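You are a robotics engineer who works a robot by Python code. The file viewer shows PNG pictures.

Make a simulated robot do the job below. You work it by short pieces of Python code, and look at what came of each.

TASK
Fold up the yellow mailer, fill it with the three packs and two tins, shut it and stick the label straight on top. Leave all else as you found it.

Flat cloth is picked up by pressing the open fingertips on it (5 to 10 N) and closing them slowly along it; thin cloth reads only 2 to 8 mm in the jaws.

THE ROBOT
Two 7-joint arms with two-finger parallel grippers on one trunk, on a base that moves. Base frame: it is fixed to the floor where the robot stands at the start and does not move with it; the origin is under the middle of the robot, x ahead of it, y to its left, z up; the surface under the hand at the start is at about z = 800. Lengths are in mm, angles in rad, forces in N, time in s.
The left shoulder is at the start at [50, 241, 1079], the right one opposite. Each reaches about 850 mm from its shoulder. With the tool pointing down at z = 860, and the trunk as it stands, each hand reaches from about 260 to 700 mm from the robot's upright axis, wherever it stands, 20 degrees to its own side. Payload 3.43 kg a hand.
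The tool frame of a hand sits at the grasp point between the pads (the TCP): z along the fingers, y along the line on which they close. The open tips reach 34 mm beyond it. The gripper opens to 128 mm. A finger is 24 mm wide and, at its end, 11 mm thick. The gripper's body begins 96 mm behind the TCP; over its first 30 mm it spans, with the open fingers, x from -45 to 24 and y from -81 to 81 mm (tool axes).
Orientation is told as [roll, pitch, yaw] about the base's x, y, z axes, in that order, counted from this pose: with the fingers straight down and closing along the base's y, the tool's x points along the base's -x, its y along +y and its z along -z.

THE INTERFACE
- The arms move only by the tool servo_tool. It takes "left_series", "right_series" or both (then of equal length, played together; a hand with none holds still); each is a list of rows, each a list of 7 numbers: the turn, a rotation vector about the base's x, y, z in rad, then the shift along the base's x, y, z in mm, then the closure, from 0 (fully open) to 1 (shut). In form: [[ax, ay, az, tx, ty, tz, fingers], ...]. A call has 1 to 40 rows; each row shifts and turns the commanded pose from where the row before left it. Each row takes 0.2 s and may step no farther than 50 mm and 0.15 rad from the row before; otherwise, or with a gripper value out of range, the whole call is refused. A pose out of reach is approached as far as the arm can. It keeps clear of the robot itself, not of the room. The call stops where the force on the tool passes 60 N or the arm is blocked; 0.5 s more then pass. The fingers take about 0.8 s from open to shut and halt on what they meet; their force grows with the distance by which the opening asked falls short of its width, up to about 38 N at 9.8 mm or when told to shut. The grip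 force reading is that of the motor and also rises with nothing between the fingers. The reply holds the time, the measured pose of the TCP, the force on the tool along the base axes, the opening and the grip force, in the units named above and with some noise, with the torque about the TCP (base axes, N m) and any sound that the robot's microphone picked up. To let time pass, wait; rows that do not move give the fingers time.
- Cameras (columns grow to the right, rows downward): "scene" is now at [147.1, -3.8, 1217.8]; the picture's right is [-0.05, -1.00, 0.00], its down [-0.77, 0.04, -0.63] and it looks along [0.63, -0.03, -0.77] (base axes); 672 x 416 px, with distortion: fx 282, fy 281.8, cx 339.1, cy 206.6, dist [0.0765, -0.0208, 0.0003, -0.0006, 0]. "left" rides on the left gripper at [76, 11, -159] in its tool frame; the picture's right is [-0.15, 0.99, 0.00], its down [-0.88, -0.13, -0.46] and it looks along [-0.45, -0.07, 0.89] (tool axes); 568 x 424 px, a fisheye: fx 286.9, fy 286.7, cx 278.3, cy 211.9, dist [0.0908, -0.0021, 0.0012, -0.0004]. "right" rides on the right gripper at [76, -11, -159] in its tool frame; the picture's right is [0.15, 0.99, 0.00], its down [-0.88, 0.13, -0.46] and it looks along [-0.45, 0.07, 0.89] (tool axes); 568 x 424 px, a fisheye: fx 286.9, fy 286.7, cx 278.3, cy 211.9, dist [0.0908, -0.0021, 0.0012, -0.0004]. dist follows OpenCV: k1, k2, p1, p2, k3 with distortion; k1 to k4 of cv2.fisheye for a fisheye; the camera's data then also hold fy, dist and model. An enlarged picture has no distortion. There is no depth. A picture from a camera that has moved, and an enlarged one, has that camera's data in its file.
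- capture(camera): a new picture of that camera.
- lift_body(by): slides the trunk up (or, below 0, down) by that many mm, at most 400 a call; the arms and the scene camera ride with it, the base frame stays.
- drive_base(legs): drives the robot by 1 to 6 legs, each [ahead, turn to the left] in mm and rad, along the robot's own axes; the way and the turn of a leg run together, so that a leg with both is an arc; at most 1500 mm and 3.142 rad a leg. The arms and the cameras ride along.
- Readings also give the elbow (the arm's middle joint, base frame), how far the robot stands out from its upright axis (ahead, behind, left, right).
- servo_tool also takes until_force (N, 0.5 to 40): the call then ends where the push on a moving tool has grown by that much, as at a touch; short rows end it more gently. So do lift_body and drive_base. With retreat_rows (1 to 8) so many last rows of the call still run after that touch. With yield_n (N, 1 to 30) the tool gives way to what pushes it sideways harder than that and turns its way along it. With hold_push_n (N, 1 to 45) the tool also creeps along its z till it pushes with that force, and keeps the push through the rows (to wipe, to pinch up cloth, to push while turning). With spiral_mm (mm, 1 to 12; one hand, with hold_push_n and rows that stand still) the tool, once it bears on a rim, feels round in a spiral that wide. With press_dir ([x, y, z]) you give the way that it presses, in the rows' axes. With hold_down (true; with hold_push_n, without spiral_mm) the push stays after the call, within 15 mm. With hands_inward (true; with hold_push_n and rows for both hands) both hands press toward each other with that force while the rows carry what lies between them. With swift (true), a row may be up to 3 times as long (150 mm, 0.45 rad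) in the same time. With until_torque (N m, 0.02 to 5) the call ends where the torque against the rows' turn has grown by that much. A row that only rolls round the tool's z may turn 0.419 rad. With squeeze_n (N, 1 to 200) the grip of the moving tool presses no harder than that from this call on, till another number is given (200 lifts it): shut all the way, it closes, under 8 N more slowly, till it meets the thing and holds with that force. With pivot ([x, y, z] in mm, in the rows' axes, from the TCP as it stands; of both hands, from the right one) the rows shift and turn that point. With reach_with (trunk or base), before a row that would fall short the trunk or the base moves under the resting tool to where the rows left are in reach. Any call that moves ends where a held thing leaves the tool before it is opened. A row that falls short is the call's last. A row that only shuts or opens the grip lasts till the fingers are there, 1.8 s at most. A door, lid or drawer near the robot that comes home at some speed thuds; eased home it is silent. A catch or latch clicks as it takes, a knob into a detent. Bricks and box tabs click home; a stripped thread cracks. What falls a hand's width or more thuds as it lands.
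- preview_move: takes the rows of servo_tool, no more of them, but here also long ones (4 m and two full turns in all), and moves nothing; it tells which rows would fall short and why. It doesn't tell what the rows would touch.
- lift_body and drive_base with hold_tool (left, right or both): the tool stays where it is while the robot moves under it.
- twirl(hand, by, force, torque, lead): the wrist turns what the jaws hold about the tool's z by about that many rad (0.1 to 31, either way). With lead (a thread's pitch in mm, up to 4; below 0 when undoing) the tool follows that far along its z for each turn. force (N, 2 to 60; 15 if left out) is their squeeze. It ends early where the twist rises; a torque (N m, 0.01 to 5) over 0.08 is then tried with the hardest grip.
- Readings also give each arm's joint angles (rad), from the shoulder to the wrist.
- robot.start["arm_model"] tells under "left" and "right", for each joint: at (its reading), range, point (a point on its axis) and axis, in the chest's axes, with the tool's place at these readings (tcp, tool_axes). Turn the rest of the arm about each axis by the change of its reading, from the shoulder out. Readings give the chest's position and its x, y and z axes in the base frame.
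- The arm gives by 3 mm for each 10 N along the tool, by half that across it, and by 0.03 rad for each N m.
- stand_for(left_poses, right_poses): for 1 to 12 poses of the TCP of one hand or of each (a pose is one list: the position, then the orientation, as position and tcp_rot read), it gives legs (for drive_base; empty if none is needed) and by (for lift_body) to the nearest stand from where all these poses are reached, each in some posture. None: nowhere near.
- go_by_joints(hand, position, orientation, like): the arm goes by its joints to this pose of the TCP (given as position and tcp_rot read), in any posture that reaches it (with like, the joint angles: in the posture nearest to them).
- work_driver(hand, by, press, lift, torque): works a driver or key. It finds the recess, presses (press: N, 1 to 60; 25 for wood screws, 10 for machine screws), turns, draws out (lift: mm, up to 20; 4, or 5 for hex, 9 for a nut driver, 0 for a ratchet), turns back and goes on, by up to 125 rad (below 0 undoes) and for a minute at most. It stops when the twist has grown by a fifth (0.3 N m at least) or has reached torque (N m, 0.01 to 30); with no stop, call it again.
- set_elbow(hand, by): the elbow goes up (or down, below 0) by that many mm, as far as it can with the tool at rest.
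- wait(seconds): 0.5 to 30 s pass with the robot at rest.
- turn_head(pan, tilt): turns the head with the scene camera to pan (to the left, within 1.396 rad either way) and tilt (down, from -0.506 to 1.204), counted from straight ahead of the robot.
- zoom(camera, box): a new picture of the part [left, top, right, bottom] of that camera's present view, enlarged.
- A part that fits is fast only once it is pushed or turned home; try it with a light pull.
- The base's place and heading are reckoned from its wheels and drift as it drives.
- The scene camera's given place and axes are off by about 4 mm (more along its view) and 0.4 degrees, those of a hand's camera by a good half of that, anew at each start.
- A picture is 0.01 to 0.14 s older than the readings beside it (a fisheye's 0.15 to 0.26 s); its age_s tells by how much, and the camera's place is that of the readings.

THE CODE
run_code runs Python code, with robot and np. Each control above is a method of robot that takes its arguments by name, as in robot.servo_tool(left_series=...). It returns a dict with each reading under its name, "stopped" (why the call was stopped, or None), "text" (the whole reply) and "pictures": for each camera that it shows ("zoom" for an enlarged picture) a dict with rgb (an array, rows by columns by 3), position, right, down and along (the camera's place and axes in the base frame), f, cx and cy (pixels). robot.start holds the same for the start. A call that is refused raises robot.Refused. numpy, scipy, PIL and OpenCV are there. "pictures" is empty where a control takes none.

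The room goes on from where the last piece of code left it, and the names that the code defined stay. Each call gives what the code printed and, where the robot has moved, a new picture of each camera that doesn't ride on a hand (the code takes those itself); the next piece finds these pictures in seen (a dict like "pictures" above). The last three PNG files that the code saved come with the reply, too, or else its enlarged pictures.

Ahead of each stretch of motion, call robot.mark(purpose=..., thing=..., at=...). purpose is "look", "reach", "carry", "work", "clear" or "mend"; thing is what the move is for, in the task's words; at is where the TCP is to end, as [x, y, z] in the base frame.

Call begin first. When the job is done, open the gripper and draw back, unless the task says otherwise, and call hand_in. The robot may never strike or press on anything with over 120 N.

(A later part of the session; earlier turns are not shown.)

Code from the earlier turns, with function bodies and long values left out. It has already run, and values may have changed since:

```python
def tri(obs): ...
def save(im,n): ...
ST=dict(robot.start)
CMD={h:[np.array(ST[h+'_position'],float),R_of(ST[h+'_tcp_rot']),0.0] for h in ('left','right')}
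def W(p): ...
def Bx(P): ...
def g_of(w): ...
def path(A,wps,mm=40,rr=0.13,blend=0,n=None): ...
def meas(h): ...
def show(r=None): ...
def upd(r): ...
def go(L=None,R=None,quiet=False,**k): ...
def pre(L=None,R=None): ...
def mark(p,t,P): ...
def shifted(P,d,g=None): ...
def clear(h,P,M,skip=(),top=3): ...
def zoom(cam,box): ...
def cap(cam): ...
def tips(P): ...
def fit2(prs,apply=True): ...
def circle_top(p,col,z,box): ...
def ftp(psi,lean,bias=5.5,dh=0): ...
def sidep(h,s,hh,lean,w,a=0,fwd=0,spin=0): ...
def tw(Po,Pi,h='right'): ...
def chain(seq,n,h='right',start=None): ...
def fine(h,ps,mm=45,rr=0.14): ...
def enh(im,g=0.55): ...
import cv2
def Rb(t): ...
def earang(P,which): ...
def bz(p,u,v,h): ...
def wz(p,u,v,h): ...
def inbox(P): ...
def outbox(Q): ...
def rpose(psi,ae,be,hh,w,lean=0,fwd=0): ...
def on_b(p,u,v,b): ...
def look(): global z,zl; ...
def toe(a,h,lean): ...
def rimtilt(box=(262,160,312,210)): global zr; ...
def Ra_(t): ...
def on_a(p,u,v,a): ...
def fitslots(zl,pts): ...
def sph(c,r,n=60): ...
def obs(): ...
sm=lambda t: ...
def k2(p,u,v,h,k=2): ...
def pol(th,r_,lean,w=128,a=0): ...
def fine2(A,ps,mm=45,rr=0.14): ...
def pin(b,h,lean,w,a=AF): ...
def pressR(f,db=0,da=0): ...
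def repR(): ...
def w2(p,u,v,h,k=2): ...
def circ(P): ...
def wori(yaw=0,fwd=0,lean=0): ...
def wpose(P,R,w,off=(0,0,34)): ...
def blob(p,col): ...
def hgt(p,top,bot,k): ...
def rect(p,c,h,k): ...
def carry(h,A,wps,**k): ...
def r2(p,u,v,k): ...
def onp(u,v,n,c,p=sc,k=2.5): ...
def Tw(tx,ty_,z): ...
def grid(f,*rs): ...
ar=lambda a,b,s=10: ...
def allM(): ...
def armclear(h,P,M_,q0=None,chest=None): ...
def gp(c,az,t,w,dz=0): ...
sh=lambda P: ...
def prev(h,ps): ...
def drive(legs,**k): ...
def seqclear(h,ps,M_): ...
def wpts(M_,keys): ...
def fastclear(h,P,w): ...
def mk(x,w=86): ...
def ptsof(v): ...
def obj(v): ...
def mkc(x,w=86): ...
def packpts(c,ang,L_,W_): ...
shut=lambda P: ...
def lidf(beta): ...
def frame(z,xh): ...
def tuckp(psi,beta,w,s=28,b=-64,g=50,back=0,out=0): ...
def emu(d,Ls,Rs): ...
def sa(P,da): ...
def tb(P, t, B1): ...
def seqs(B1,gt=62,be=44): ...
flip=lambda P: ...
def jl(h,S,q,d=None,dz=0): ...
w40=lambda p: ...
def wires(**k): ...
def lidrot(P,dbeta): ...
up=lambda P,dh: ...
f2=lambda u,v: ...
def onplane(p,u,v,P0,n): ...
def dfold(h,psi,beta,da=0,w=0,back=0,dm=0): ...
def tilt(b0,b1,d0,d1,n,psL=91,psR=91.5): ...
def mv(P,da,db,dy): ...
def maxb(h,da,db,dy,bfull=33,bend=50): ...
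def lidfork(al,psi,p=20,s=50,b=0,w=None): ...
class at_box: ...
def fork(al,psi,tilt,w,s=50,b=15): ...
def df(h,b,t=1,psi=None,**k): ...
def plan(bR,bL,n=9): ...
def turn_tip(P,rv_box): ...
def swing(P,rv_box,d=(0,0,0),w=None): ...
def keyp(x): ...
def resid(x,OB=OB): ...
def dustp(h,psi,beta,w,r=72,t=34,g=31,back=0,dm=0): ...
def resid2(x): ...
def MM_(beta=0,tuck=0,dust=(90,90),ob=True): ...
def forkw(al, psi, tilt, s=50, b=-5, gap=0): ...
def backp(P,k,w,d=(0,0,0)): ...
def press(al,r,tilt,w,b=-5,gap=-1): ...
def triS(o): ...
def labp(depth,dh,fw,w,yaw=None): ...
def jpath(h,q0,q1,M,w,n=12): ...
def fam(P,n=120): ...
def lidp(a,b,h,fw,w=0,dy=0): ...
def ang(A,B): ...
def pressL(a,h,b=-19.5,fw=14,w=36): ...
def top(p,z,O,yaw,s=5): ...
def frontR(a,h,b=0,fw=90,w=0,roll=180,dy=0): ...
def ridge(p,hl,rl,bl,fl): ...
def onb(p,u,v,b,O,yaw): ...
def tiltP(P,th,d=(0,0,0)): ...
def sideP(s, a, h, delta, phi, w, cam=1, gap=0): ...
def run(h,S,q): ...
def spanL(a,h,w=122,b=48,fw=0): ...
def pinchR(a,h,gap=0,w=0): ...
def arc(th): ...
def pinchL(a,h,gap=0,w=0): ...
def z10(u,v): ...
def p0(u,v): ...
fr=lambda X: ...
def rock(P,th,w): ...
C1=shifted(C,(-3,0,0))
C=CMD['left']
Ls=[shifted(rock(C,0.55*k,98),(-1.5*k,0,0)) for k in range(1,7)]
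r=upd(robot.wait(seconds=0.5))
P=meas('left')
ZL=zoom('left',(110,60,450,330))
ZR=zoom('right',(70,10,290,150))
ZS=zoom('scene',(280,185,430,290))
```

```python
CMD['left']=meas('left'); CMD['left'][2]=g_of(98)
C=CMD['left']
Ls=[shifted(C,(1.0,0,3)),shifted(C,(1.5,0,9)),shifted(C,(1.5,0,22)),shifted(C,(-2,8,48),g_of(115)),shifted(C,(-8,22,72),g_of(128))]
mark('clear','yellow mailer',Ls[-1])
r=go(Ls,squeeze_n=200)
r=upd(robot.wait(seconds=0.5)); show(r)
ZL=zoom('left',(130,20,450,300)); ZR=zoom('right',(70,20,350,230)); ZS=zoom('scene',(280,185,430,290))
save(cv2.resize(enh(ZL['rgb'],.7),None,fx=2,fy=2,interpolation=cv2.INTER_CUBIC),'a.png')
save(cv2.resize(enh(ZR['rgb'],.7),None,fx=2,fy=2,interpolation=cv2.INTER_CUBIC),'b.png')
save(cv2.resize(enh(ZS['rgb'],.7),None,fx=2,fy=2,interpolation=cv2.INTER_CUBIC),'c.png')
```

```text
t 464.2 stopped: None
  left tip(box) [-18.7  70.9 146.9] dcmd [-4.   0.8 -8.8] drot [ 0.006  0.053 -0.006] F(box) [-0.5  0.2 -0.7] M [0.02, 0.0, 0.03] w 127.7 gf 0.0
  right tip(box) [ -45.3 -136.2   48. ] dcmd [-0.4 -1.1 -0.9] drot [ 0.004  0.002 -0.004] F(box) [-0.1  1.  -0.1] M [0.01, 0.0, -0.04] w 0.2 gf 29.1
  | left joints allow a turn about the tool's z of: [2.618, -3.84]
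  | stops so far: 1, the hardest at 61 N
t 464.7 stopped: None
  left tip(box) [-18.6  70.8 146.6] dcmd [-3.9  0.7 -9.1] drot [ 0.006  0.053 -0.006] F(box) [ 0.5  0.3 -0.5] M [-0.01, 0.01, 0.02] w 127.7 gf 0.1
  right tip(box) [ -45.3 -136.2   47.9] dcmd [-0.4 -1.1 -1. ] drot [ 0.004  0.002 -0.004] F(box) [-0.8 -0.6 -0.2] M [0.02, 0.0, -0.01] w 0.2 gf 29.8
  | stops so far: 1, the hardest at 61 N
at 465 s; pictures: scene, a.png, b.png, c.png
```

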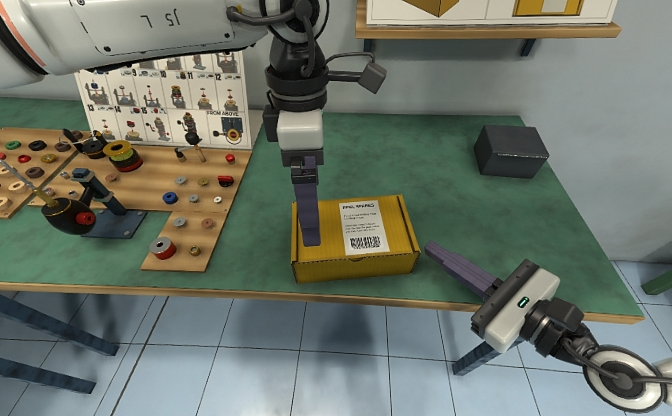

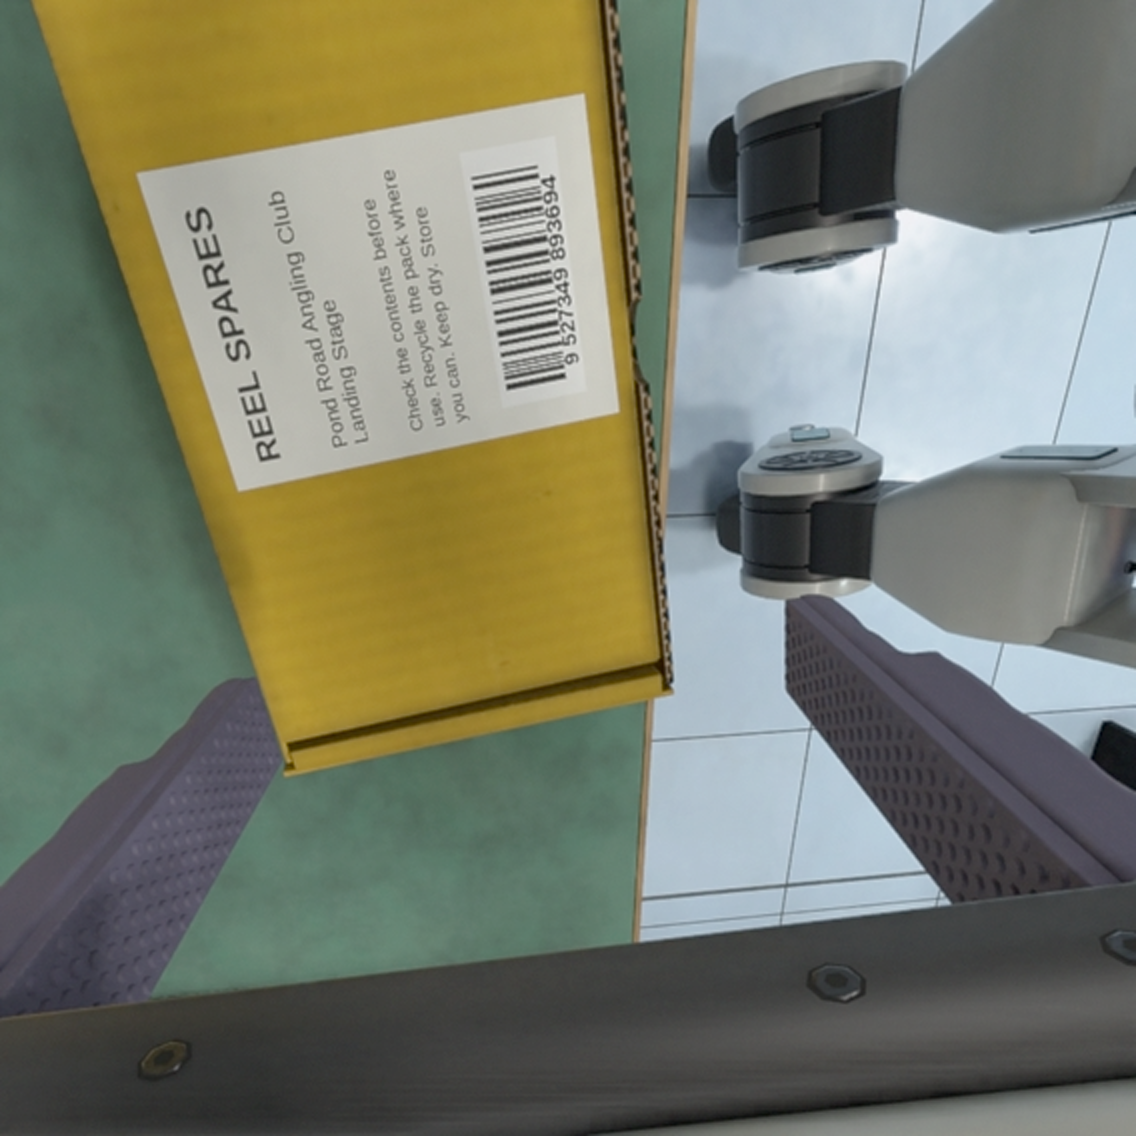

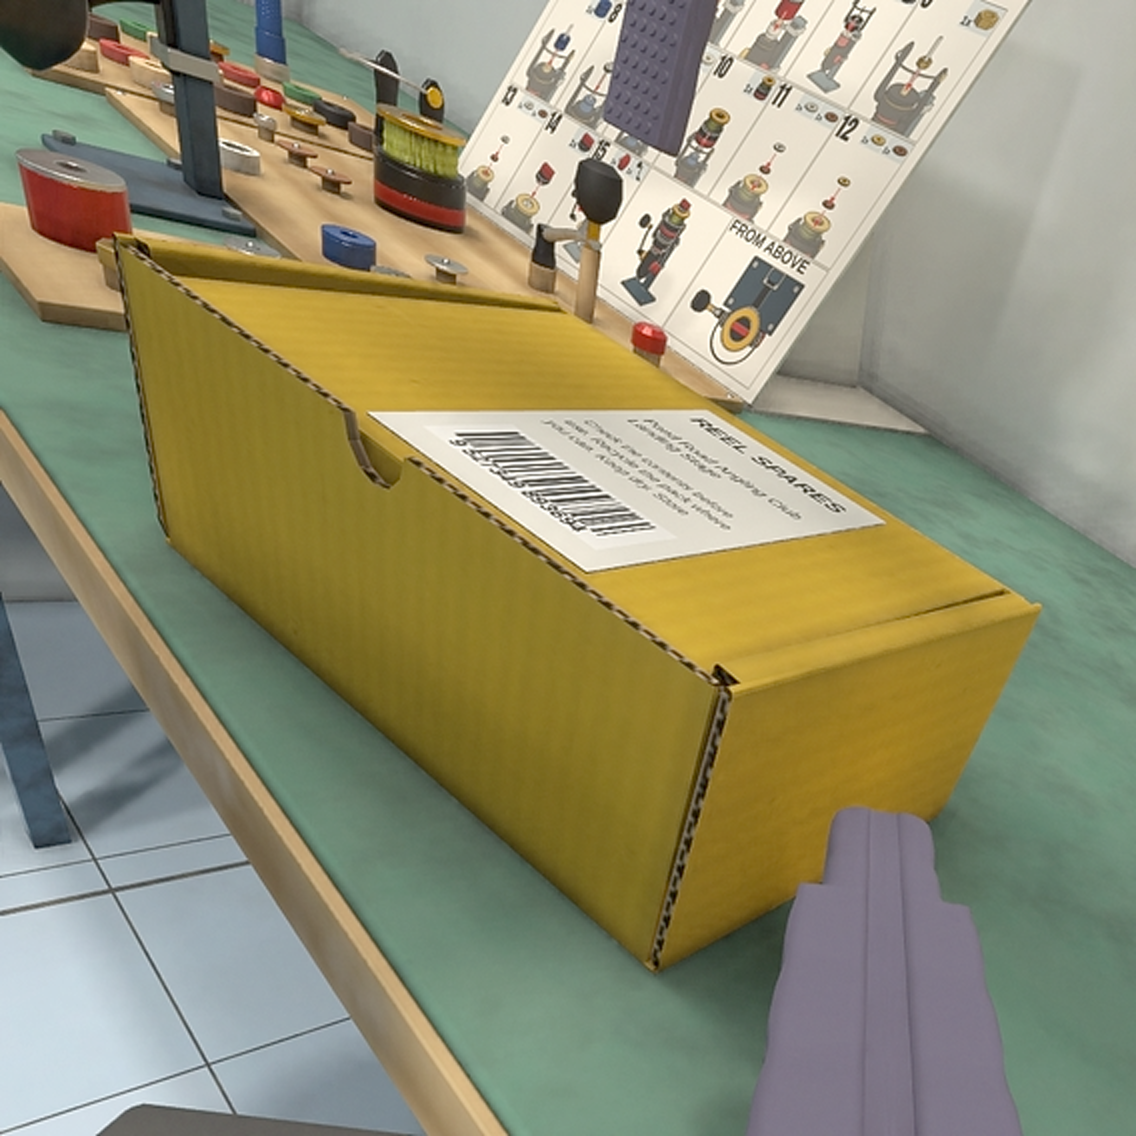

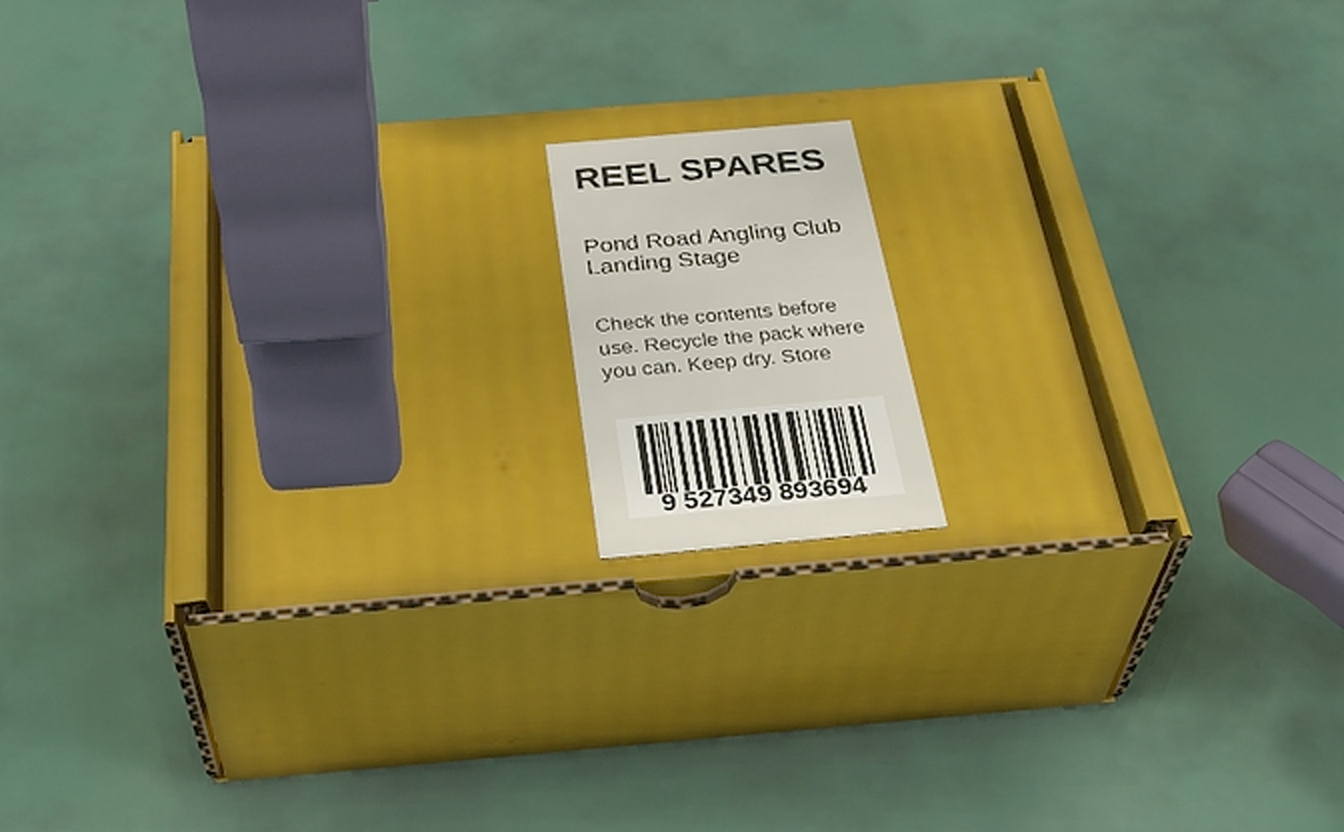

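```python
CP={'labFL':[(ZS,600,558),(ZR,368,412),(ZL,619,413)],'labFR':[(ZS,947,525),(ZR,586,572),(ZL,584,94)],'labBL':[(ZS,546,145),(ZR,708,411),(ZL,238,491)],'labBR':[(ZS,851,121),(ZR,886,524),(ZL,137,173)],
'oFL':[(ZS,166,623),(ZR,115,236),(ZL,672,694)],'oFR':[(ZS,1190,537),(ZR,732,690)],'oBR':[(ZS,1043,69),(ZR,1040,604)],'oBL':[(ZS,173,131),(ZL,285,775)],'botFR':[(ZS,1112,701),(ZR,655,969)],'botFL':[(ZS,220,781),(ZR,168,541)],'fwR':[(ZS,1168,541),(ZR,716,691)]}
X={}
for k,o in CP.items():
    x,e=tri([(p,*f2(u,v)) for p,u,v in o]); X[k]=Bx(x); print(k,X[k].round(1),e)
angd=lambda v:np.degrees(np.arctan2(v[1],v[0]))
lab=X['labBL']+X['labBR']-X['labFL']-X['labFR']; bx=X['oBL']+X['oBR']-X['oFL']-X['oFR']
print('label vs box deg',round(angd(lab)-angd(bx),2),'lid slope deg',round(np.degrees(np.arctan2(lab[2],lab[0])-np.arctan2(bx[2],bx[0])),2))
CMD['left']=meas('left'); CMD['left'][2]=0.0
C=CMD['right']
Rs=path(C,[shifted(C,(-8,-45,12),g_of(10)),shifted(C,(0,-135,70),0.0)],mm=38,rr=0.13,blend=25)
C=CMD['left']
Ls=path(C,[shifted(C,(-25,75,45),0.0)],mm=24,rr=0.13)
n=max(len(Ls),len(Rs)); Ls+=[Ls[-1]]*(n-len(Ls)); Rs+=[Rs[-1]]*(n-len(Rs))
M=MM_(91,88)
print([clear('left',P,M,top=1)[0] for P in Ls]); print([clear('right',P,M,top=1)[0] for P in Rs]); r=pre(Ls,Rs)
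seqclear('left',[Ls[-1]],obs()); seqclear('right',[Rs[-1]],obs())
```

```text
labFL [-67.6  17.   77.5] [0.8, 0.5, 1.0]
labFR [-66.2 -58.4  77.6] [0.8, 0.9, 1.4]
labBL [46.  19.2 80.7] [1.6, 0.8, 1.3]
labBR [ 47.4 -56.4  80.7] [1.5, 0.2, 1.6]
oFL [-76.6 108.5  79.9] [1.3, 1.0, 1.2]
oFR [ -74.6 -107.9   80.6] [0.1, 0.1]
oBR [  61.2 -106.5   80. ] [0.6, 0.6]
oBL [ 60.5 111.5  75.1] [0.7, 0.7]
botFR [ -73.7 -106.8    1.6] [0.2, 0.2]
botFL [-77.2 106.4   3.2] [1.0, 1.0]
fwR [ -73.8 -103.9   77.8] [0.2, 0.2]
label vs box deg 0.12 lid slope deg 2.73
[(67, 'i1', 'tip-'), (78, 'i1', 'tip-'), (89, 'i1', 'tip-'), (103, 'i1', 'tip-'), (103, 'i1', 'tip-')]
[(46, 'o-1', 'tip-'), (66, 'i-1', 'tip-'), (78, 'i-1', 'tip-'), (91, 'o-1', 'tip-'), (106, 'o-1', 'tip-')]
every row is in reach
  [490. 101. 992.] e 0.0 [ 1.84  0.51 -1.6   1.72 -1.2   1.69 -0.33] el [ 403.  377. 1234.] [(264, 'reel'), (314, 'shelf')] [(203, 'board', 'tip-')]
  [ 497. -315.  919.] e 0.0 [ 0.61  1.82 -1.49  2.18 -2.04 -0.57 -0.16] el [ 101. -544. 1208.] [(346, 'disp'), (440, 'shelf')] [(155, 'disp', 'tip+')]
at 465 s; pictures: scene
```

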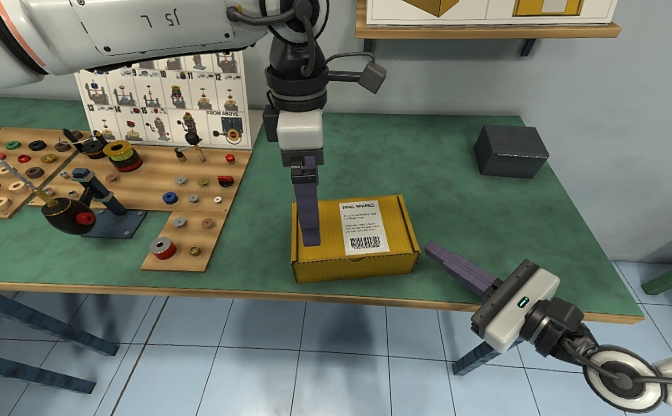

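```python
mark('clear','yellow mailer',Rs[-1])
r=go(Ls,Rs,squeeze_n=200)
r=upd(robot.wait(seconds=1.0)); show(r)
ZS=zoom('scene',(280,185,430,290)); save(cv2.resize(enh(ZS['rgb'],.75),None,fx=2,fy=2,interpolation=cv2.INTER_CUBIC),'a.png')
s=cap('scene'); save(cv2.resize(s['rgb'],None,fx=2,fy=2,interpolation=cv2.INTER_CUBIC),'b.png')
save(cv2.resize(robot.start['pictures']['scene']['rgb'],None,fx=2,fy=2,interpolation=cv2.INTER_CUBIC),'c.png')
```

```text
t 466.1 stopped: None
  left tip(box) [-45.5 145.3 189.4] dcmd [-1.9 -0.4 -2.2] drot [-0.002 -0.     0.001] F(box) [-0.6 -0.2 -0.6] M [-0.01, 0.02, -0.02] w 127.7 gf 0.1
  right tip(box) [ -45.1 -270.4  118. ] dcmd [-0.1 -0.6 -0.8] drot [-0.003 -0.001  0.003] F(box) [ 0.8 -0.   0. ] M [0.0, 0.03, 0.01] w 128.1 gf 0.1
  | left joints allow a turn about the tool's z of: [2.618, -3.84]
  | right joints allow a turn about the tool's z of: [3.142, -3.491]
  | stops so far: 1, the hardest at 61 N
t 467.1 stopped: None
  left tip(box) [-45.6 145.1 189.1] dcmd [-2.  -0.6 -2.5] drot [-0.001 -0.     0.001] F(box) [ 0.1  0.6 -0.5] M [-0.01, 0.01, -0.03] w 127.7 gf 0.1
  right tip(box) [ -45.1 -269.9  117.9] dcmd [-0.1 -0.1 -1. ] drot [-0.001 -0.003  0.003] F(box) [-0.2  0.1 -0.5] M [0.03, 0.02, 0.01] w 128.1 gf 0.0
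  | stops so far: 1, the hardest at 61 N
at 467 s; pictures: scene, a.png, b.png, c.png
```

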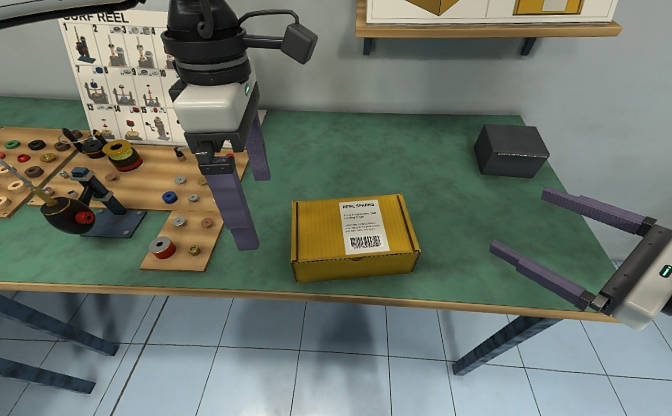

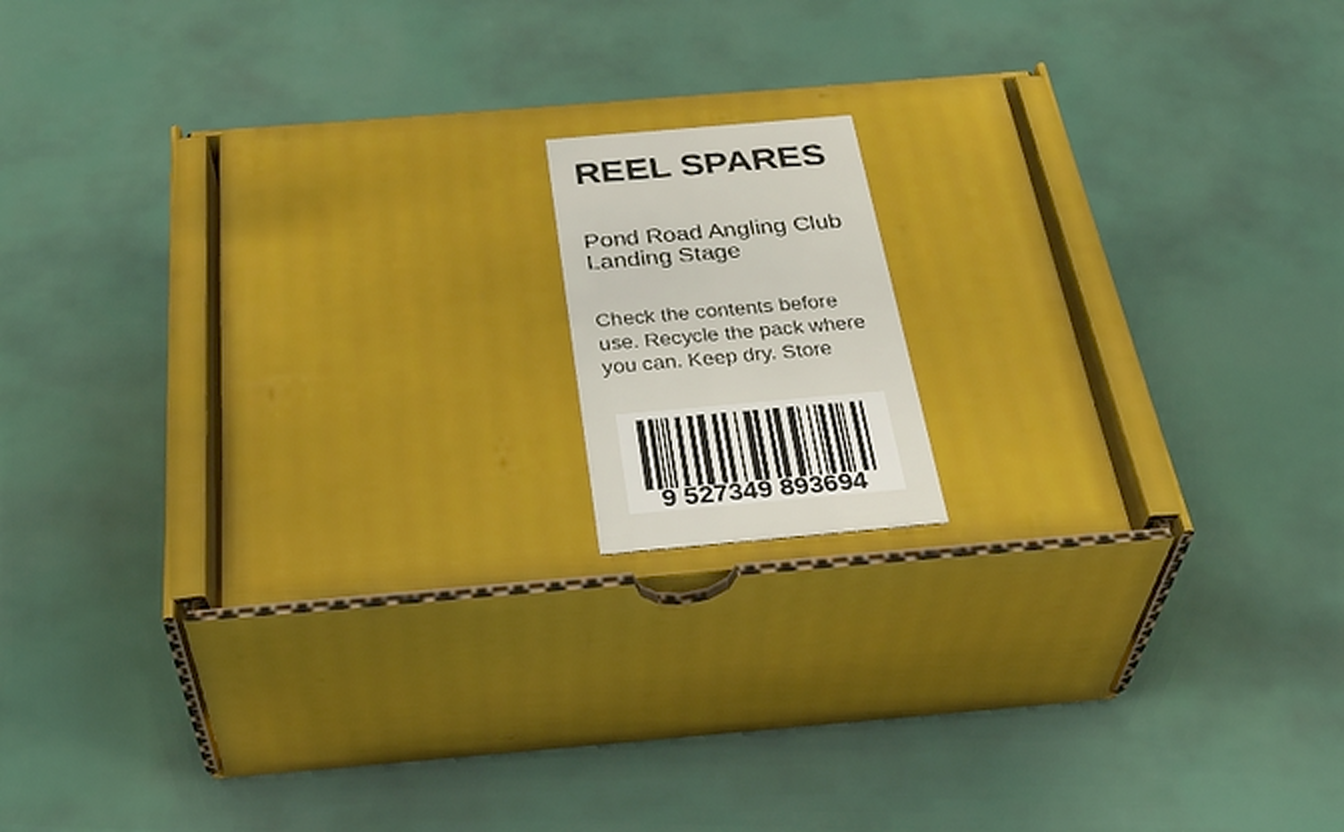

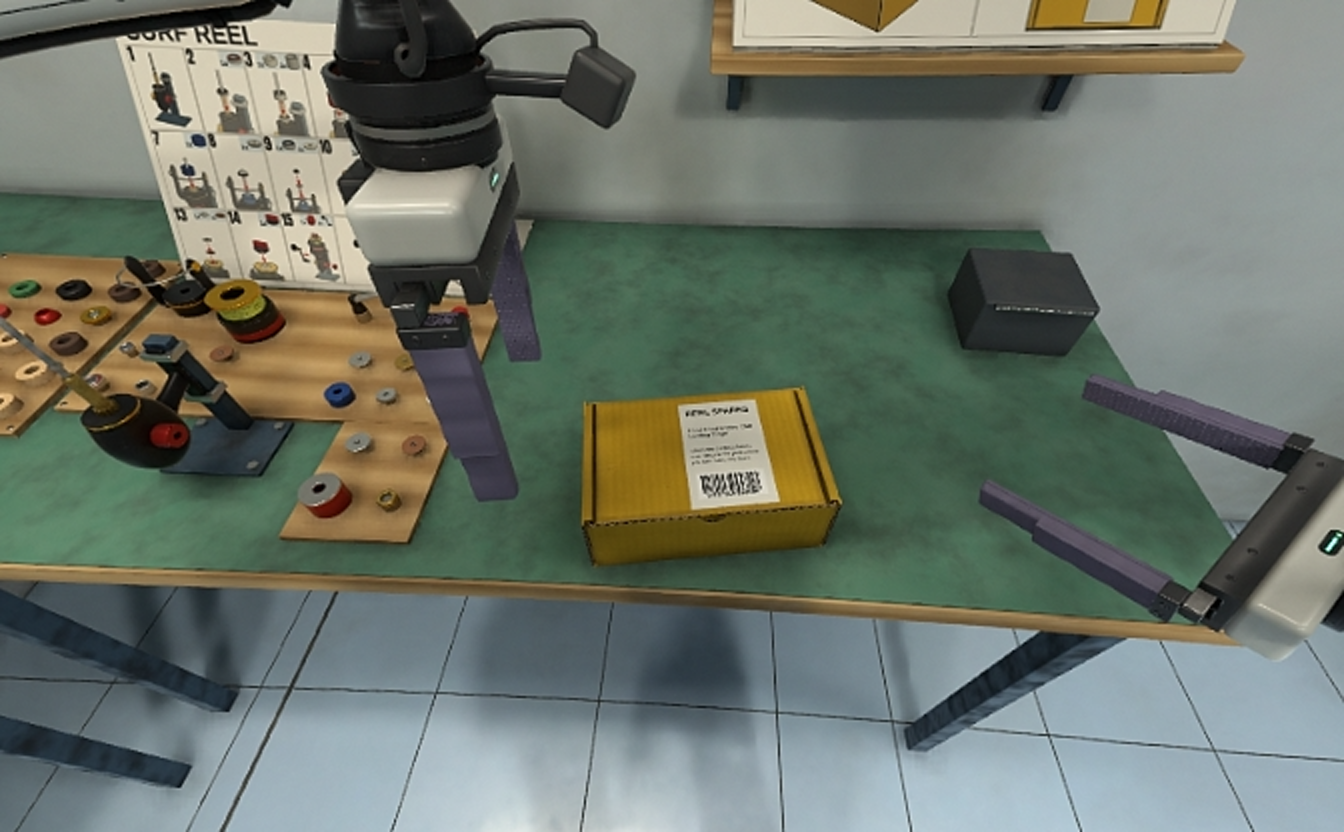

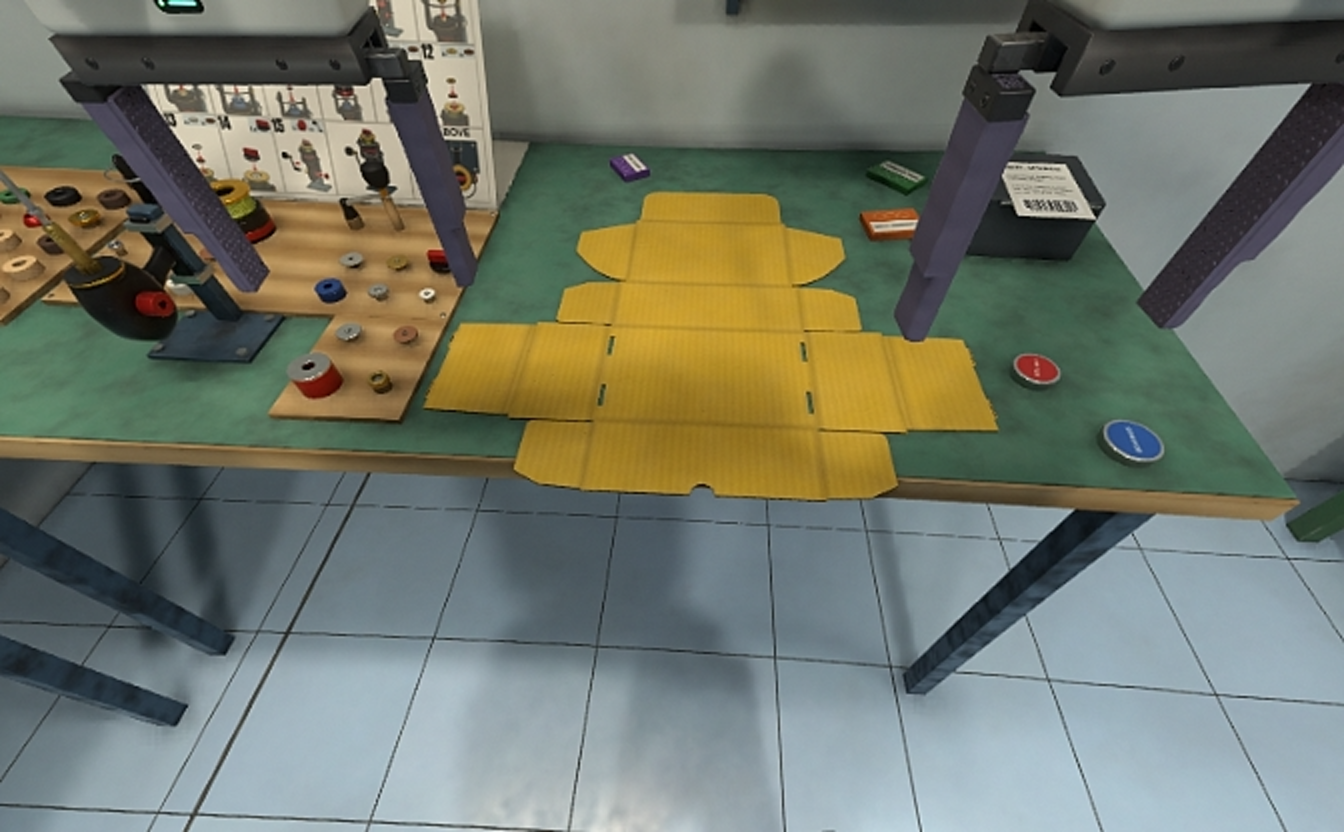

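Request:
hand_in()

```text
Handed in.
```

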